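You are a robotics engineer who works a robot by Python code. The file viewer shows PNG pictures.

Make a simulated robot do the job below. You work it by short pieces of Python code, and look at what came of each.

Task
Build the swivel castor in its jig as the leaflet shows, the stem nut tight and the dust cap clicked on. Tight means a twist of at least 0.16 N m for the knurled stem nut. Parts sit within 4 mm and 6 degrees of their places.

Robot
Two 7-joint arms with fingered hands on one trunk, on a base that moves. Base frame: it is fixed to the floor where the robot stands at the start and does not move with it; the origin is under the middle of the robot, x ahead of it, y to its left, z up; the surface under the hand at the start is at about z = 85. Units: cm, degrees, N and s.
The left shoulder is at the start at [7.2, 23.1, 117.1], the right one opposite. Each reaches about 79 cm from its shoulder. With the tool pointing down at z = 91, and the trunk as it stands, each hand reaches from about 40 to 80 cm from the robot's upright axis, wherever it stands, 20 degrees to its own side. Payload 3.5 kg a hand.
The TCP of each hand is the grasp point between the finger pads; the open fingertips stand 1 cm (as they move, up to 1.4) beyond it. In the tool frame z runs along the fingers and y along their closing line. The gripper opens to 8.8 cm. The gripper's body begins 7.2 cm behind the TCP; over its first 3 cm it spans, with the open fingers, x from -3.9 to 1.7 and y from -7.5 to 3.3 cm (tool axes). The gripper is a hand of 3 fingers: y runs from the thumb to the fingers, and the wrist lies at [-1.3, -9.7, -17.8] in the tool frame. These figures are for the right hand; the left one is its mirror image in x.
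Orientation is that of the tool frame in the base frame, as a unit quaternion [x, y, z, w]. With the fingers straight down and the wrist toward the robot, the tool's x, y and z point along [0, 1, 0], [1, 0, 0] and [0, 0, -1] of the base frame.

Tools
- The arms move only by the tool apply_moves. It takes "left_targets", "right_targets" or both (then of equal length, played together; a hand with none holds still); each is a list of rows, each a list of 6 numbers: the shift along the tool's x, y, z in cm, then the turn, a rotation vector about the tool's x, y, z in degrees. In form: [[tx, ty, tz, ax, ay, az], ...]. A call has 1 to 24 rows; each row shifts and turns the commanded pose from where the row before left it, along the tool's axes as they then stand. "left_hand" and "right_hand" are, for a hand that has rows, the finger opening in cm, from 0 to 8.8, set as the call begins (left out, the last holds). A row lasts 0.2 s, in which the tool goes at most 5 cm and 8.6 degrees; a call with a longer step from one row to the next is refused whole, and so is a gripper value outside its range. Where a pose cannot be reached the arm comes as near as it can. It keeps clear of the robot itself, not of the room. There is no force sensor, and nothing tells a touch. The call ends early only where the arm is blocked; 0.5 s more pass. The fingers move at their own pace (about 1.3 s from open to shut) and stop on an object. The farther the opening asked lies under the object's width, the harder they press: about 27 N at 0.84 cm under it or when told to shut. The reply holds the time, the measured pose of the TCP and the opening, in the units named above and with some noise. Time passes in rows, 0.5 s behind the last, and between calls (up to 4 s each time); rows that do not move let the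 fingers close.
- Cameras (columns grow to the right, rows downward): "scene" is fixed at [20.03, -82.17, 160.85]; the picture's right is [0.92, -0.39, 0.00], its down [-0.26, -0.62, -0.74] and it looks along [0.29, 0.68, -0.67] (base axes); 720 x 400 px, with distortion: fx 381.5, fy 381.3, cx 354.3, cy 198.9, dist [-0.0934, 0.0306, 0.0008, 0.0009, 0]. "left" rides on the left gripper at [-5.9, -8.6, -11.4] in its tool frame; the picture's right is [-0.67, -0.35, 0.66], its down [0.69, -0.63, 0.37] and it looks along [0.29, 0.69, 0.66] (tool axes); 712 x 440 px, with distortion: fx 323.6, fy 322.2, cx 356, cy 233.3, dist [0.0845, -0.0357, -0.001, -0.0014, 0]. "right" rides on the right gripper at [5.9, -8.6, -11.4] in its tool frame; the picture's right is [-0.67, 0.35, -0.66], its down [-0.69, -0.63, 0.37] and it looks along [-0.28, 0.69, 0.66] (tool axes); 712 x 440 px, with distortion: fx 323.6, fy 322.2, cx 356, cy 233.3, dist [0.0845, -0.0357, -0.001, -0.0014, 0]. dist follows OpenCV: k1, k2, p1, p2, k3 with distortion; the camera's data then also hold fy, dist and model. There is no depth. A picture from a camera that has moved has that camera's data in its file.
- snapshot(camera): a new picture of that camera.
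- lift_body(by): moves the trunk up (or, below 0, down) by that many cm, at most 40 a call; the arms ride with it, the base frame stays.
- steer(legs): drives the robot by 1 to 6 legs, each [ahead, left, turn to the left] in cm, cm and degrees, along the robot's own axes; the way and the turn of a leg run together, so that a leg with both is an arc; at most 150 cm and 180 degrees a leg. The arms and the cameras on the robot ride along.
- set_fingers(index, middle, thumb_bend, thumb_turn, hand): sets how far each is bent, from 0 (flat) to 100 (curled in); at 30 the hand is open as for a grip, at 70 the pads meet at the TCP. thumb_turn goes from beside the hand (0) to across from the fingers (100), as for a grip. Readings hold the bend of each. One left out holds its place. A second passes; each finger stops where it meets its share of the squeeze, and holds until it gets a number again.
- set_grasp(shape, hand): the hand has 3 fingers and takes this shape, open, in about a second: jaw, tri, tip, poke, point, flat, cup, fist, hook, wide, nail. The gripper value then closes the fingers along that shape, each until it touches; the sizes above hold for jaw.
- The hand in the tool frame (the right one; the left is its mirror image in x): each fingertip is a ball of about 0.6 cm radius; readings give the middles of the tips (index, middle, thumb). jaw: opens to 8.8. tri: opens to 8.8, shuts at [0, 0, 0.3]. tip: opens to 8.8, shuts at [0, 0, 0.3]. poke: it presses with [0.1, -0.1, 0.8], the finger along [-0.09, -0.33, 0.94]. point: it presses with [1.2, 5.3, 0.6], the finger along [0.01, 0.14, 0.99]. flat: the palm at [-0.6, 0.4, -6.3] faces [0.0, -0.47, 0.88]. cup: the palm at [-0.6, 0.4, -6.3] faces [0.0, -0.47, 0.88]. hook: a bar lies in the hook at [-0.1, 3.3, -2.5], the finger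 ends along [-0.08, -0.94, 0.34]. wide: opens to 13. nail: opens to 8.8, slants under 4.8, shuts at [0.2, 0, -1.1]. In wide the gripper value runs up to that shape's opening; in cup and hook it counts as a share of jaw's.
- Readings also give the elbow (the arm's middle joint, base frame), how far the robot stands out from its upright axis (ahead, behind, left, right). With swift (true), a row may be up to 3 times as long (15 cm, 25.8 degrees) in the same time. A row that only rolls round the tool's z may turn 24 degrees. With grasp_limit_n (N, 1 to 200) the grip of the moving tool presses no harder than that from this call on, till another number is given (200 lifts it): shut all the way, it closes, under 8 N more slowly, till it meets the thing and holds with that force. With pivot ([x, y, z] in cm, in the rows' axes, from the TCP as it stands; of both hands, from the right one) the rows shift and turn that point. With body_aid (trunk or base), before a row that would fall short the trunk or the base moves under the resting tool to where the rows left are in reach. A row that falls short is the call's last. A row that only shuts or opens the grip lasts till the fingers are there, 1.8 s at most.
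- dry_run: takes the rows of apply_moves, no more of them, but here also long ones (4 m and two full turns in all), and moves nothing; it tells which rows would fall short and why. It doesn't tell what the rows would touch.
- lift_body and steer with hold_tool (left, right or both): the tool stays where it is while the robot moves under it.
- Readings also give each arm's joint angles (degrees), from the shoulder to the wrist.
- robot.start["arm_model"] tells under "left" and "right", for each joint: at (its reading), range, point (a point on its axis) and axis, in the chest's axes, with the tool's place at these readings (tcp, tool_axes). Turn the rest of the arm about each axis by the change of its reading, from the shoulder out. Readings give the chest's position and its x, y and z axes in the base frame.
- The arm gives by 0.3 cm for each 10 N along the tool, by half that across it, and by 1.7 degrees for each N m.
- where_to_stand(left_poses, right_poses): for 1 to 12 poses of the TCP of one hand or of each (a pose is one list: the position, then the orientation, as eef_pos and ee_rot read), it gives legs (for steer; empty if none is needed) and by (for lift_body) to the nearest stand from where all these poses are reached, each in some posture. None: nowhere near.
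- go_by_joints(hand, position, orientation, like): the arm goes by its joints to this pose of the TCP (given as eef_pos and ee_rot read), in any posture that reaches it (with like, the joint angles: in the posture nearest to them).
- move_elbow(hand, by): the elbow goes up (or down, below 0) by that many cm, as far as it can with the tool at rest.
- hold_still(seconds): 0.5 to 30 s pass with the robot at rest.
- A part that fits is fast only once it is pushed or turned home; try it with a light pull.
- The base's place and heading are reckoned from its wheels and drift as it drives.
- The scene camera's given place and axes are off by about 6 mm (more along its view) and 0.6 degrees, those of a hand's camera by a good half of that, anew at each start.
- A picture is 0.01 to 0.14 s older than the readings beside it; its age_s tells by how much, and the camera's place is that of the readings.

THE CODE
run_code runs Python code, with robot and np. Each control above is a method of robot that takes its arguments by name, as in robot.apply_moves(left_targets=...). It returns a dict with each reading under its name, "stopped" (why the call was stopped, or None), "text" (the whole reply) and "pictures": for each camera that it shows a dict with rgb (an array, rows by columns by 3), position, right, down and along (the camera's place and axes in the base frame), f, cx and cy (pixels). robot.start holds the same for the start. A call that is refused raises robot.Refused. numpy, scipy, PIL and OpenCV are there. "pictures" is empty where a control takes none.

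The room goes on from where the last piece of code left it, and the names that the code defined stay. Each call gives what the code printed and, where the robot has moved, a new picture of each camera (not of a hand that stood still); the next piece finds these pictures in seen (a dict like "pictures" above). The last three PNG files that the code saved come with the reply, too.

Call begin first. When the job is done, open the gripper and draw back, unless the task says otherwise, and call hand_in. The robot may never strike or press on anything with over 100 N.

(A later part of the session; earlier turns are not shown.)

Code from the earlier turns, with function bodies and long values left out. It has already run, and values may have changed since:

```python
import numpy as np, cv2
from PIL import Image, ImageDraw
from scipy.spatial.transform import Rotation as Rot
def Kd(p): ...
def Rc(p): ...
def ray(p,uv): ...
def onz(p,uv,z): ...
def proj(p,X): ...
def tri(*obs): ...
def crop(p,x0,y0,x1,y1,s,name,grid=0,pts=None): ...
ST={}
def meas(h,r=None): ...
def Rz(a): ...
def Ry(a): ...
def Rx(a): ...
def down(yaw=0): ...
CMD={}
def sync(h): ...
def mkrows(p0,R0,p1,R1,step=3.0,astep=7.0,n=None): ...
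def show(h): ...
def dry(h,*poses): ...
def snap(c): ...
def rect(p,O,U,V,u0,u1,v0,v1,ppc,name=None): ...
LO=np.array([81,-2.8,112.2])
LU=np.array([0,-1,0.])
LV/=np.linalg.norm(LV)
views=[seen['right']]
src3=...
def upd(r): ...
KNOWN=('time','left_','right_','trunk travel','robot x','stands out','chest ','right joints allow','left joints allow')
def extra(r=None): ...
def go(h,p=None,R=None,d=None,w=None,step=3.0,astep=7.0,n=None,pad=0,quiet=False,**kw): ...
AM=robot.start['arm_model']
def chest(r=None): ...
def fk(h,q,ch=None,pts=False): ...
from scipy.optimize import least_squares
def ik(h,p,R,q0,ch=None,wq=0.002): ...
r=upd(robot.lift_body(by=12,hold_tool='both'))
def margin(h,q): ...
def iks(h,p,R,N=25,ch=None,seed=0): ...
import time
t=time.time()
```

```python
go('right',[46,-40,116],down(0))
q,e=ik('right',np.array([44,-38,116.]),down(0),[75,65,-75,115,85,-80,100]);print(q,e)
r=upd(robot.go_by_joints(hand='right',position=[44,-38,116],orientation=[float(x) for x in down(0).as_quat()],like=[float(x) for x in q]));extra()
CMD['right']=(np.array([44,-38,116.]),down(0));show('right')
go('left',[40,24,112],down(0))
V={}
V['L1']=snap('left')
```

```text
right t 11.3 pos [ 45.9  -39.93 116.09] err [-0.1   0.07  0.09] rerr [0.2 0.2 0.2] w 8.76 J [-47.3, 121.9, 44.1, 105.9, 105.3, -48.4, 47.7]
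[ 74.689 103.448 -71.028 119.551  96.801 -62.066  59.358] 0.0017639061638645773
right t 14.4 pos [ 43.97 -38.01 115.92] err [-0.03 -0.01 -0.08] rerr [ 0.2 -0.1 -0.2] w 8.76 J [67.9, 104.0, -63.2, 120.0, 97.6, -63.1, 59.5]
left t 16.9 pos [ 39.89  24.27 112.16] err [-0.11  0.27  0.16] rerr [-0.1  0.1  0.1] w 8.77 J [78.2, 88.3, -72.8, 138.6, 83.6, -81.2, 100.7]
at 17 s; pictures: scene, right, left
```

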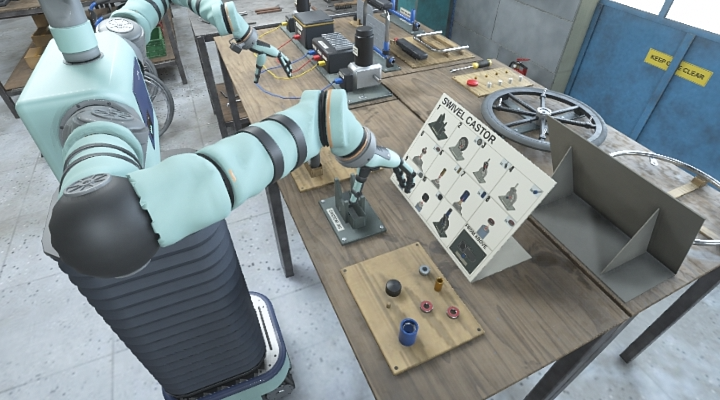

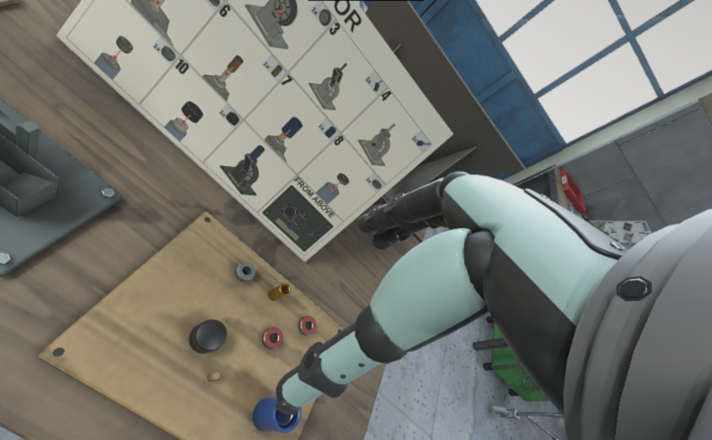

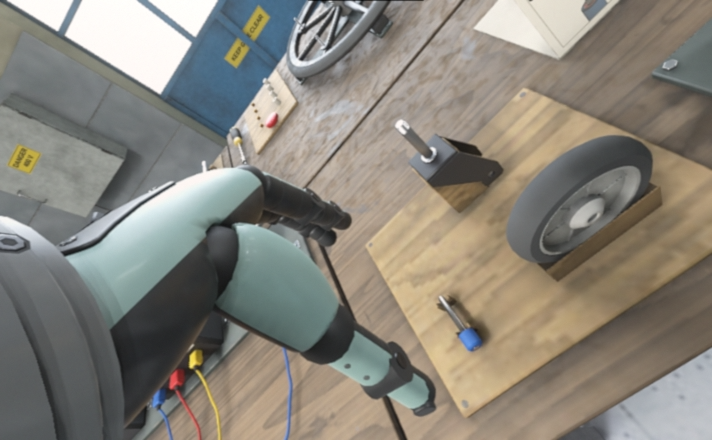

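```python
src4=r'''
def snapN(c,n=3):
    ps=[snap(c) for i in range(n)]
    p=dict(ps[-1]);p['rgb']=np.clip(np.mean([q['rgb'].astype(np.float32) for q in ps],0)+.5,0,255).astype(np.uint8)
    p['position']=np.mean([q['position'] for q in ps],0)
    R=Rot.from_matrix(np.array([Rc(q) for q in ps])).mean().as_matrix()
    p['right'],p['down'],p['along']=R
    p['cam']=c
    return p
def virt(p,X,half,N=800,up=(0,0,1),gain=1.0,gamma=1.0):
    X=np.array(X,float);o=np.array(p['position']);a=X-o;D=np.linalg.norm(a);a/=D
    r=np.cross(a,up);r/=np.linalg.norm(r);d=np.cross(a,r)
    ppc=N/(2*half)
    im=rect(p,X,r,d,-half,half-1e-9,-half,half-1e-9,ppc)
    if gain!=1 or gamma!=1: im=np.clip(255*(im/255.*gain)**gamma,0,255).astype(np.uint8)
    return dict(rgb=im,position=o,right=r,down=d,along=a,f=D*ppc,fy=D*ppc,cx=N/2,cy=N/2,dist=np.zeros(5))
def save(name,*vs,grid=0,cols=None):
    ims=[]
    for v in vs:
        im=v['rgb'] if isinstance(v,dict) else np.array(v)
        ims.append(np.array(crop(im,0,0,im.shape[1],im.shape[0],1,None,grid)) if grid else im)
    cols=cols or len(ims);H=max(i.shape[0] for i in ims);W=max(i.shape[1] for i in ims)
    out=np.zeros((H*((len(ims)+cols-1)//cols),W*cols,3),np.uint8)
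    for k,i in enumerate(ims): out[k//cols*H:k//cols*H+i.shape[0],k%cols*W:k%cols*W+i.shape[1]]=i
    Image.fromarray(out).save(name)
'''
open('h4.py','w').write(src4); exec(src4)
V['L1']=snapN('left'); V['R1']=snapN('right'); V['S1']=snapN('scene')
go('left',[47,33,104],down(0),pad=2); V['L2']=snapN('left')
go('left',[50,31,106],down(-45),pad=2); V['L3']=snapN('left')
go('left',[50,20,112],Ry(20)*down(-20),pad=2); V['L4']=snapN('left')
save('a.png',V['L2'],V['L3'],V['L4'],cols=2)
```

```text
left t 18.6 pos [ 46.89  33.26 104.19] err [-0.11  0.26  0.19] rerr [-0.1  0.1  0. ] w 8.77 J [64.1, 87.9, -75.3, 117.5, 70.1, -56.8, 77.1]
left t 20.6 pos [ 49.83  31.2  106.18] err [-0.17  0.2   0.18] rerr [-0.3  0.  -0.1] w 8.77 J [64.6, 82.4, -69.8, 98.0, 120.0, -49.7, -9.5]
left t 22.2 pos [ 49.87  20.23 112.15] err [-0.13  0.23  0.15] rerr [ 0.  -0.1  0.3] w 8.77 J [90.0, 66.8, -83.1, 96.0, 119.1, -75.3, 51.1]
at 22 s; pictures: scene, left, a.png
```

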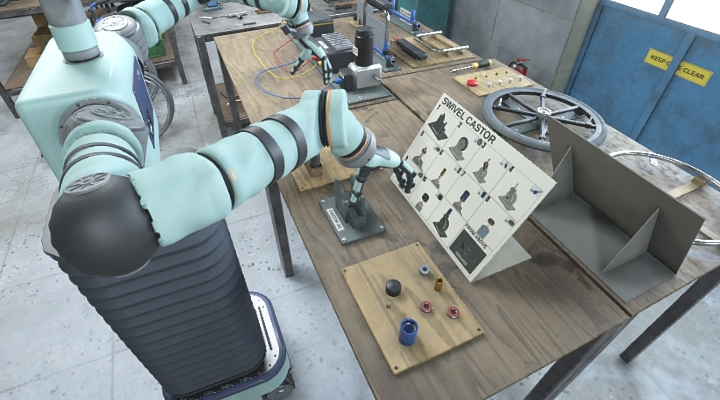

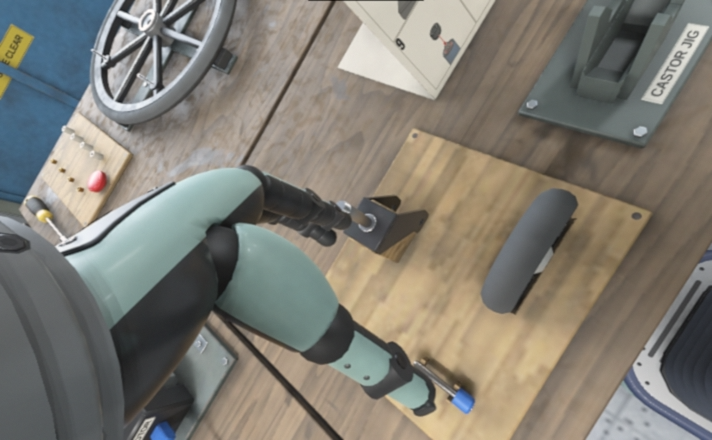

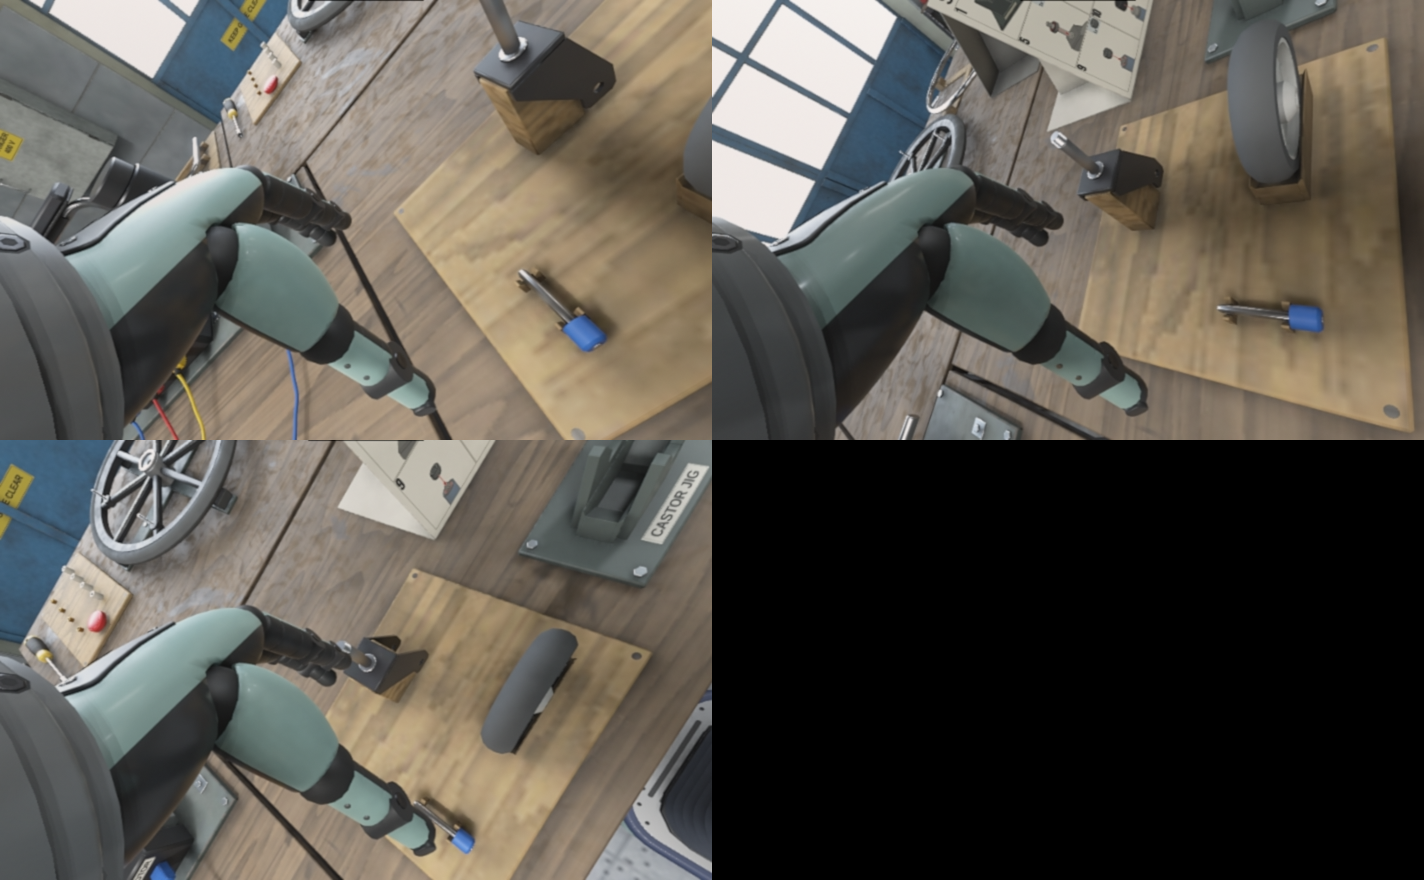

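```python
CMD['left']=(CMD['left'][0]+np.array([-0.13,0.23,0.17]),CMD['left'][1])
go('left',[48,4,110],down(-45),pad=2); V['L5']=snapN('left')
go('left',[50,-2,108],Ry(25)*down(-20),pad=2); V['L6']=snapN('left')
go('left',[42,-4,104],down(0),pad=2); V['L7']=snapN('left')
go('left',[42,-7,106],down(15),pad=2); V['L8']=snapN('left')
save('a.png',V['L5'],V['L6'],V['L7'],V['L8'],cols=2)
```

```text
left t 24.1 pos [ 47.94   3.96 109.85] err [-0.06 -0.04 -0.15] rerr [ 0.  -0.1 -0.2] w 8.77 J [88.3, 52.2, -81.3, 107.4, 87.9, -57.4, 52.2]
left t 26.7 pos [ 49.96  -1.99 107.93] err [-0.04  0.01 -0.07] rerr [0.1 0.  0. ] w 8.77 J [95.9, 30.7, -86.9, 75.9, 117.9, -75.8, 68.1]
left t 28.6 pos [ 42.    -3.88 104.05] err [0.   0.12 0.05] rerr [ 0.  -0.3  0.2] w 8.77 J [107.9, 24.5, -104.3, 108.8, 82.8, -82.2, 142.0]
left t 30.0 pos [ 41.89  -7.05 105.89] err [-0.11 -0.05 -0.11] rerr [ 0.2  0.1 -0.1] w 8.77 J [113.9, 15.8, -103.4, 99.0, 99.4, -89.4, 152.3]
at 30 s; pictures: scene, left, a.png
```

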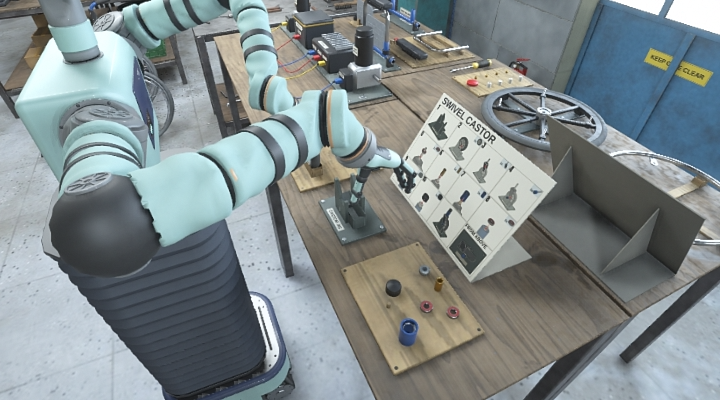

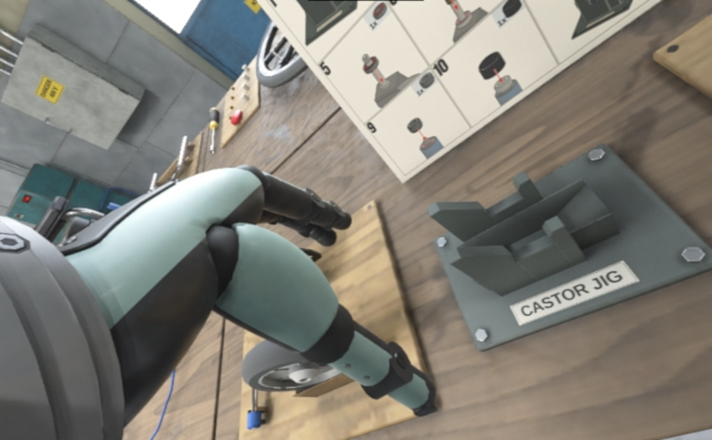

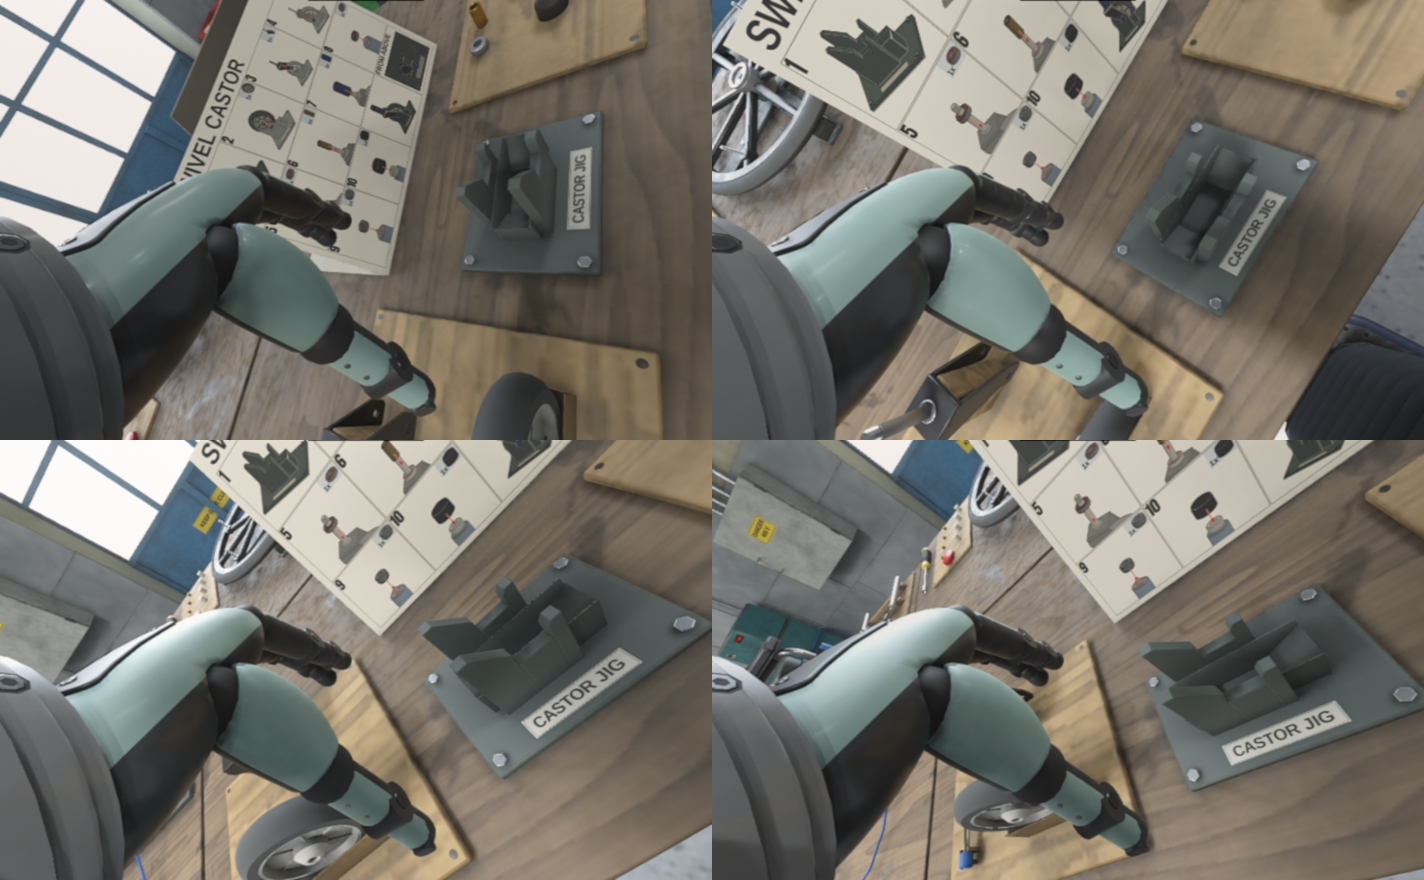

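```python
go('left',[44,16,114],down(0),pad=2); V['L9']=snapN('left')
go('right',[42,-22,104],down(0),pad=2); V['R2']=snapN('right')
go('right',[47,-28,108],down(45),pad=2); V['R3']=snapN('right')
go('right',[50,-24,108],Ry(25)*down(15),pad=2); V['R4']=snapN('right')
go('right',[52,-48,104],Ry(20)*down(0),pad=2); V['R5']=snapN('right')
go('right',[48,-54,100],down(40),pad=2); V['R6']=snapN('right')
go('right',[46,-50,100],down(-15),pad=2); V['R7']=snapN('right')
save('a.png',*[V['R%d'%i] for i in range(2,8)],cols=2)
```

```text
left t 32.4 pos [ 43.89  16.02 114.06] err [-0.11  0.02  0.06] rerr [-0.1  0.1  0.2] w 8.77 J [110.8, 69.4, -103.2, 128.5, 85.2, -74.1, 112.3]
right t 35.0 pos [ 42.06 -21.77 104.03] err [0.06 0.23 0.03] rerr [ 0.2 -0.1 -0.2] w 8.76 J [66.1, 75.5, -74.4, 132.6, 66.9, -82.2, 107.0]
right t 37.0 pos [ 46.92 -28.14 107.97] err [-0.08 -0.14 -0.03] rerr [ 0.1  0.2 -0.4] w 8.76 J [66.4, 85.3, -69.8, 108.7, 112.3, -49.2, 3.3]
right t 38.9 pos [ 49.91 -23.98 108.12] err [-0.09  0.02  0.12] rerr [ 0.1 -0.  -0.1] w 8.76 J [84.0, 66.5, -82.2, 91.1, 119.5, -78.3, 50.5]
right t 42.0 pos [ 52.04 -47.82 104.13] err [0.04 0.18 0.13] rerr [-0.1  0.1  0. ] w 8.76 J [70.2, 77.1, -78.8, 68.6, 117.8, -70.6, 25.5]
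right t 44.0 pos [ 47.91 -53.95 100.03] err [-0.09  0.05  0.03] rerr [-0.  -0.1  0. ] w 8.76 J [42.4, 80.9, -54.5, 59.2, 149.2, -65.7, -51.5]
right t 46.2 pos [ 46.06 -49.9  100.04] err [0.06 0.1  0.04] rerr [-0.1  0.2  0. ] w 8.76 J [49.5, 95.0, -72.9, 100.2, 70.3, -39.5, 65.9]
at 46 s; pictures: scene, right, left, a.png
```

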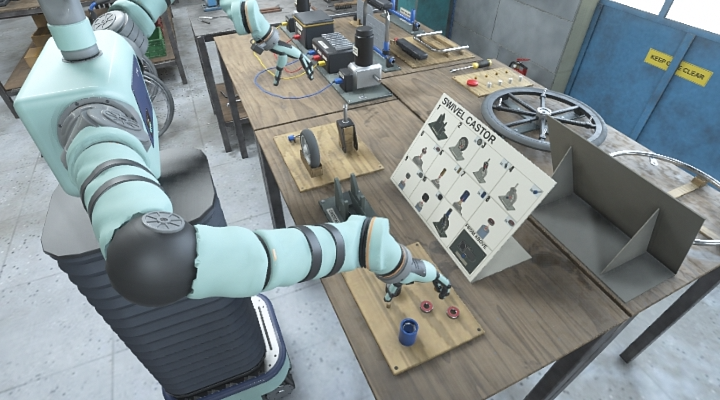

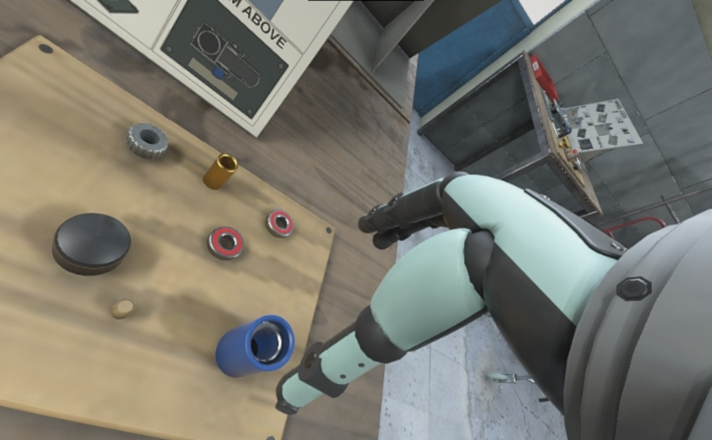

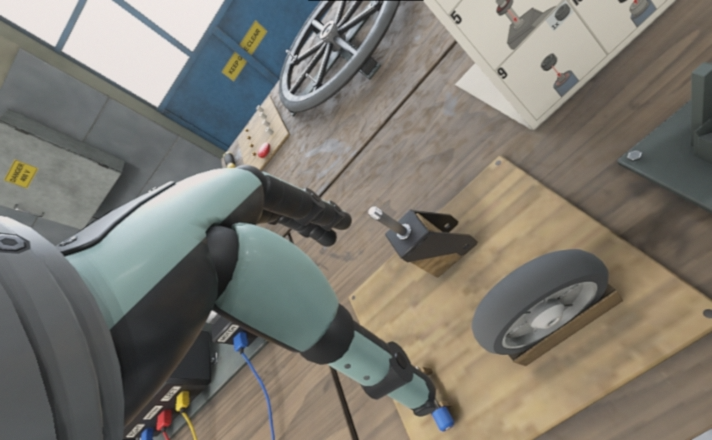

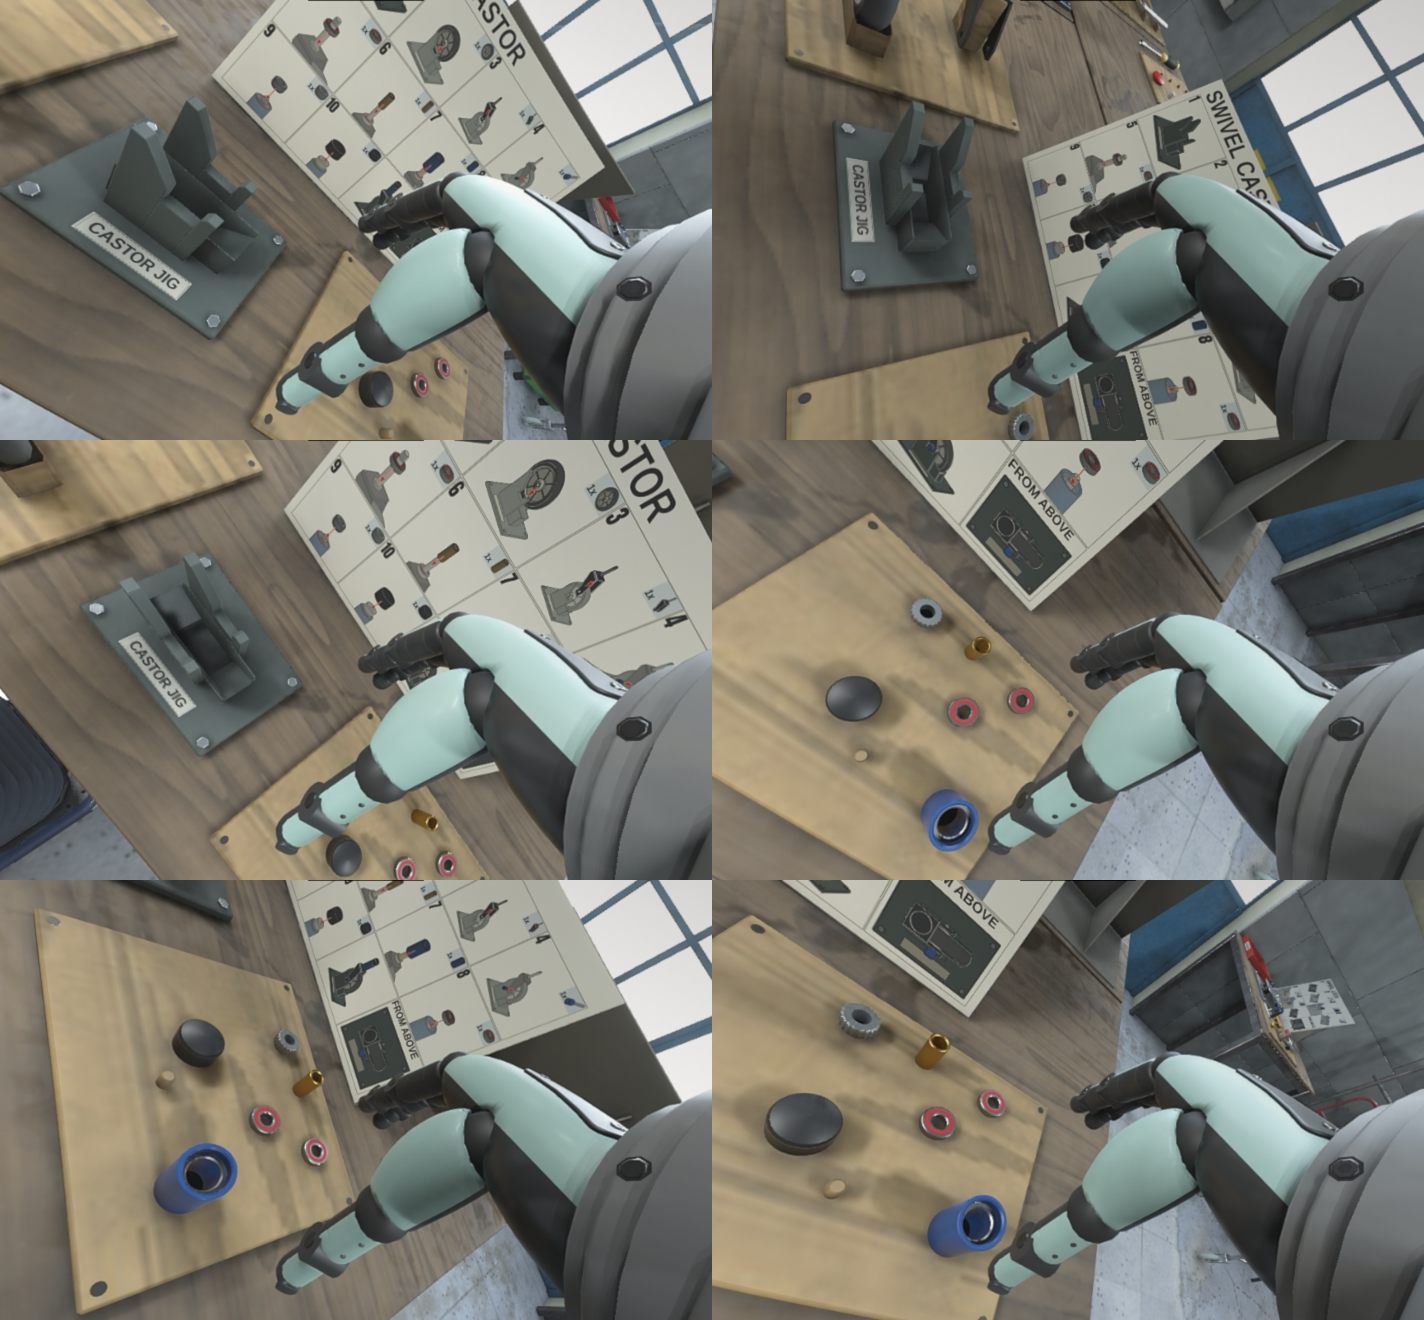

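```python
V['S2']=snapN('scene',5)
P={}
P['lt1']=tri((V['L4'],(414,136)),(V['L3'],(411,129)),(V['L9'],(499,163)),(V['L1'],(525,95)))
P['lt2']=tri((V['L4'],(637,216)),(V['L3'],(661,47)),(V['L5'],(642,363)),(V['L9'],(708,314)))
P['lt3']=tri((V['L1'],(465,404)),(V['L3'],(680,411)),(V['L2'],(577,433)))
P['lt4']=tri((V['L1'],(371,245)),(V['L2'],(401,211)),(V['L9'],(354,297)))
P['rt1']=tri((V['R5'],(161,85)),(V['R7'],(45,48)),(V['R6'],(287,107)),(V['R1'],(207,218)))
P['rt2']=tri((V['R3'],(93,398)),(V['R6'],(54,41)),(V['R1'],(58,352)))
P['rt3']=tri((V['R6'],(98,408)),(V['S2'],(396,368)))
P['rt4']=tri((V['R5'],(358,274)),(V['R7'],(328,230)),(V['R6'],(349,321)))
P['j1']=tri((V['R2'],(29,188)),(V['R3'],(135,128)),(V['R4'],(96,168)),(V['L8'],(481,335)),(V['L5'],(584,262)))
P['j2']=tri((V['R2'],(212,320)),(V['R3'],(146,275)),(V['R4'],(203,302)),(V['L8'],(693,254)),(V['L5'],(589,119)))
P['j3']=tri((V['R2'],(278,240)),(V['R3'],(259,270)),(V['R4'],(292,242)),(V['L8'],(597,154)))
P['j4']=tri((V['R2'],(150,127)),(V['R4'],(206,123)),(V['L8'],(442,242)),(V['L5'],(469,260)))
for k,v in P.items(): print(k,v)
```

```text
lt1 (array([66.073,  3.307, 86.404]), [0.8, 1.3, 0.7, 1.7])
lt2 (array([40.288,  3.104, 86.331]), [1.8, 1.0, 3.7, 3.5])
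lt3 (array([40.111, 32.799, 87.048]), [0.7, 1.7, 1.3])
lt4 (array([66.648, 33.389, 85.551]), [0.7, 0.7, 0.3])
rt1 (array([ 60.245, -29.938,  85.956]), [2.3, 5.6, 2.0, 1.9])
rt2 (array([ 40.516, -29.837,  85.856]), [2.5, 0.2, 2.2])
rt3 (array([ 40.55 , -55.497,  85.829]), [1.7, 0.4])
rt4 (array([ 60.024, -55.499,  86.199]), [0.8, 1.3, 0.7])
j1 (array([43.818, -5.111, 86.27 ]), [3.4, 0.5, 2.2, 4.1, 0.3])
j2 (array([ 43.856, -20.675,  86.498]), [0.6, 1.0, 1.4, 4.5, 1.0])
j3 (array([ 54.447, -20.705,  86.469]), [0.8, 0.7, 1.5, 4.1])
j4 (array([54.502, -5.099, 86.261]), [1.7, 3.2, 3.4, 0.9])
at 46 s; pictures: none, as the robot has not moved
```

```python
src5=r'''
CAL={'left':np.zeros(6),'right':np.zeros(6),'scene':np.zeros(6)}
def adj(p,x):
    q=dict(p);R=Rc(p)
    q['position']=np.array(p['position'])+R.T@x[:3]
    R2=(R.T@Rot.from_rotvec(np.radians(x[3:6])).as_matrix()).T
    q['right'],q['down'],q['along']=R2
    return q
def cal(p): return adj(p,CAL[p['cam']])
def gray(im): return cv2.cvtColor(im,cv2.COLOR_RGB2GRAY).astype(np.float32)
def pfast(p,X):
    Y=(np.array(X)-np.array(p['position']))@Rc(p).T
    x=Y[...,0]/Y[...,2];y=Y[...,1]/Y[...,2];r2=x*x+y*y
    k1,k2,p1,p2,k3=p['dist'];q=1+k1*r2+k2*r2*r2
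    return np.stack([p['f']*(x*q+2*p1*x*y+p2*(r2+2*x*x))+p['cx'],p['fy']*(y*q+p1*(r2+2*y*y)+2*p2*x*y)+p['cy']],-1)
def match(pa,pb,X,U,Vv,half,srch,ppc=16,blur=1.0):
    A=gray(rect(pa,X,U,Vv,-half,half+1e-6,-half,half+1e-6,ppc));B=gray(rect(pb,X,U,Vv,-half-srch,half+srch+1e-6,-half-srch,half+srch+1e-6,ppc))
    if (A<1).mean()>0.01 or (B<1).mean()>0.1: return None
    A=cv2.GaussianBlur(A,(0,0),blur);B=cv2.GaussianBlur(B,(0,0),blur)
    C=cv2.matchTemplate(B,A,cv2.TM_CCOEFF_NORMED);j,i=np.unravel_index(C.argmax(),C.shape)
    if i in(0,C.shape[1]-1) or j in(0,C.shape[0]-1): return None
    dx=.5*(C[j,i-1]-C[j,i+1])/(C[j,i-1]-2*C[j,i]+C[j,i+1]);dy=.5*(C[j-1,i]-C[j+1,i])/(C[j-1,i]-2*C[j,i]+C[j+1,i])
    return np.array(X)+np.array(U)*((i+dx)/ppc-srch)+np.array(Vv)*((j+dy)/ppc-srch),C[j,i]
'''
open('h5.py','w').write(src5); exec(src5)
EX=np.array([1.,0,0]);EY=np.array([0,1.,0]);EZ=np.array([0,0,1.])
LM=[]
for k,v in P.items():
    X=v[0].copy(); X[2]=86.4 if k[0]=='j' else 86.1
    LM.append(dict(n=k,X=X,U=EX,V=EY,half=0.75 if k[0]!='j' else 0.875))
for y in(-9.5,-11.5,-13.5,-16):
    LM.append(dict(n='lab',X=np.array([44.7,y,86.0]),U=EX,V=EY,half=1.25))
im=rect(V['R1'],LO,LU,LV,0,42,0,30,10)
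for (u,v) in [(12.3,4.6),(2.5,13.5),(12.3,13.3),(22,13.3),(31.7,13.3),(2.5,21.8),(12.3,21.8),(22,21.6),(32.5,21.6),(6.3,25.5),(16,25.3),(25.5,26),(35,26),(25.5,17.5),(16.2,17),(6.5,17),(35.8,17.5),(16.5,9),(25.5,9),(35.5,9),(6.5,9),(39.5,28),(32.5,28),(10.3,21.8),(20,21.8),(20,13.3),(29.7,13.3),(39.5,13.3),(37,21.6)]:
    LM.append(dict(n='leaf',X=LO+u*LU+v*LV,U=LU,V=LV,half=1.5))
names=[k for k in V if k!='S1']
def observe(VV,srch,thr=0.85):
    obs=[]
    for li,L in enumerate(LM):
        n=np.cross(L['U'],L['V']);c=[]
        for k in names:
            p=VV[k];d=L['X']-p['position'];D=np.linalg.norm(d)
            if d@p['along']/D<0.6: continue
            uv=pfast(p,L['X'])
            if not(8<uv[0]<p['rgb'].shape[1]-8 and 8<uv[1]<p['rgb'].shape[0]-8): continue
            if k[0]!='S':
                u=uv[0] if k[0]=='R' else 712-uv[0]
                if cv2.pointPolygonTest(HM,(float(u),float(uv[1])),True)>-10: continue
            cs=abs(n@d)/D
            if cs<0.35: continue
            c.append((cs**.7/D,k))
        if len(c)<2: continue
        c.sort(reverse=True);ref=c[0][1];o=[(li,ref,pfast(VV[ref],L['X']))]
        for _,k in c[1:]:
            m=match(VV[ref],VV[k],L['X'],L['U'],L['V'],L['half'],srch,blur=1.5)
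            if m and m[1]>thr: o.append((li,k,pfast(VV[k],m[0])))
        if len(o)>1: obs+=o
    return obs
HM=np.array([(358,215),(440,178),(460,170),(530,185),(625,240),(712,205),(712,440),(562,440),(555,395),(490,315),(385,362),(295,417),(274,405),(280,378),(352,320),(385,270),(372,250)],np.float32)
def BA(obs):
    ids=sorted({o[0] for o in obs});ix={l:i for i,l in enumerate(ids)};nv=len(names)
    by={k:(np.array([ix[o[0]] for o in obs if o[1]==k],int),np.array([o[2] for o in obs if o[1]==k]).reshape(-1,2)) for k in names}
    cams=['left','right','scene']
    def un(x): return x[:18].reshape(3,6),x[18:18+6*nv].reshape(nv,6),x[18+6*nv:].reshape(-1,3)
    def f(x):
        C,W,X=un(x);r=[]
        for i,k in enumerate(names):
            if len(by[k][0]): r.append((pfast(adj(adj(V[k],C[cams.index(V[k]['cam'])]),W[i]),X[by[k][0]])-by[k][1]).ravel()/0.35)
        r.append((W/np.array([.04]*3+[.1]*3)).ravel());r.append((C/np.array([[.3]*3+[.4]*3]*2+[[.7]*3+[.7]*3])).ravel())
        return np.concatenate(r)
    x0=np.r_[np.concatenate([CAL[c] for c in cams]),np.zeros(6*nv),np.array([LM[l]['X'] for l in ids]).ravel()]
    s=least_squares(f,x0,loss='soft_l1',f_scale=2,max_nfev=25)
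    C,W,X=un(s.x)
    for i,c in enumerate(cams): CAL[c]=C[i].copy()
    for l in ids: LM[l]['X']=X[ix[l]].copy()
    sd=np.sqrt(np.diag(np.linalg.inv(s.jac.T@s.jac)))[:18].reshape(3,6)
    print('n',len(obs),'rms px',np.sqrt(np.mean(s.fun[:2*len(obs)]**2))*.35,'W rms',np.sqrt((W**2).mean(0)));print(C);print(sd)
    return {k:adj(cal(V[k]),W[i]) for i,k in enumerate(names)}
t=time.time()
VC=BA(observe({k:cal(V[k]) for k in names},1.0));print(time.time()-t)
VC=BA(observe(VC,0.5))
for L in LM[:16]: print(L['n'],L['X'])
```

```text
n 238 rms px 0.12174919227829353 W rms [0.025 0.016 0.032 0.066 0.058 0.053]
[[ 0.105  0.104 -0.186 -0.259  0.36   0.034]
 [-0.04  -0.053 -0.718 -0.079  0.125 -0.05 ]
 [-0.19  -0.004  0.845 -0.428  0.241  0.219]]
[[0.081 0.077 0.093 0.094 0.101 0.08 ]
 [0.086 0.067 0.09  0.094 0.101 0.084]
 [0.328 0.381 0.236 0.221 0.207 0.187]]
5.287604093551636
n 266 rms px 0.12389651751117314 W rms [0.025 0.016 0.032 0.066 0.057 0.054]
[[ 0.105  0.119 -0.184 -0.238  0.368  0.008]
 [-0.009 -0.058 -0.729 -0.08   0.102 -0.077]
 [-0.168  0.02   0.828 -0.423  0.227  0.187]]
[[0.08  0.074 0.091 0.091 0.098 0.077]
 [0.084 0.064 0.088 0.091 0.098 0.081]
 [0.244 0.297 0.187 0.184 0.167 0.151]]
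lt1 [65.604  3.364 85.987]
lt2 [39.787  2.937 85.982]
lt3 [39.671 33.044 85.913]
lt4 [66.314 33.307 85.888]
rt1 [ 60.129 -29.498  86.026]
rt2 [ 40.107 -30.038  86.092]
rt3 [ 40.14  -55.708  86.125]
rt4 [ 59.947 -55.626  86.002]
j1 [43.31  -5.428 86.369]
j2 [ 43.554 -20.58   86.444]
j3 [ 54.447 -20.679  86.373]
j4 [53.917 -5.104 86.414]
lab [44.149 -9.691 86.055]
lab [ 44.155 -11.676  86.06 ]
lab [ 44.386 -13.295  86.06 ]
lab [ 44.38  -15.828  86.07 ]
at 46 s; pictures: none, as the robot has not moved
```

```python
JC=np.array([48.8,-12.9,90])
vv={k:virt(VC[k],JC,9,720,gamma=0.6) for k in('R2','R3','R4','L5','L6','L7','L8')}
save('a.png',vv['R2'],vv['L8'],vv['L7'],vv['R4'],grid=50,cols=2)
save('b.png',vv['R3'],vv['L5'],vv['L6'],grid=50,cols=2)
def tipcheck(h,p,r=None):
    r=r or ST['r'];pos,R=meas(h,r);p=cal(p)
    # exact relative pose from picture data
    pts=[]
    for t in r[h+'_fingertips']:
        X=pos+R.apply(t);d=X-p['position'];d/=np.linalg.norm(d);a=np.cross(d,EZ);a/=np.linalg.norm(a);b=np.cross(d,a)
        pts+=[pfast(p,X+0.6*(np.cos(s)*a+np.sin(s)*b)) for s in np.linspace(0,2*np.pi,24)]
    return np.array(pts)
pts=tipcheck('right',V['R7']);A=crop(V['R7'],250,180,450,430,3.5,None,pts=pts)
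pts=tipcheck('left',V['L9']);B=crop(V['L9'],262,180,462,430,3.5,None,pts=pts)
save('c.png',A,B)
```

```text
at 46 s; pictures: a.png, b.png, c.png
```

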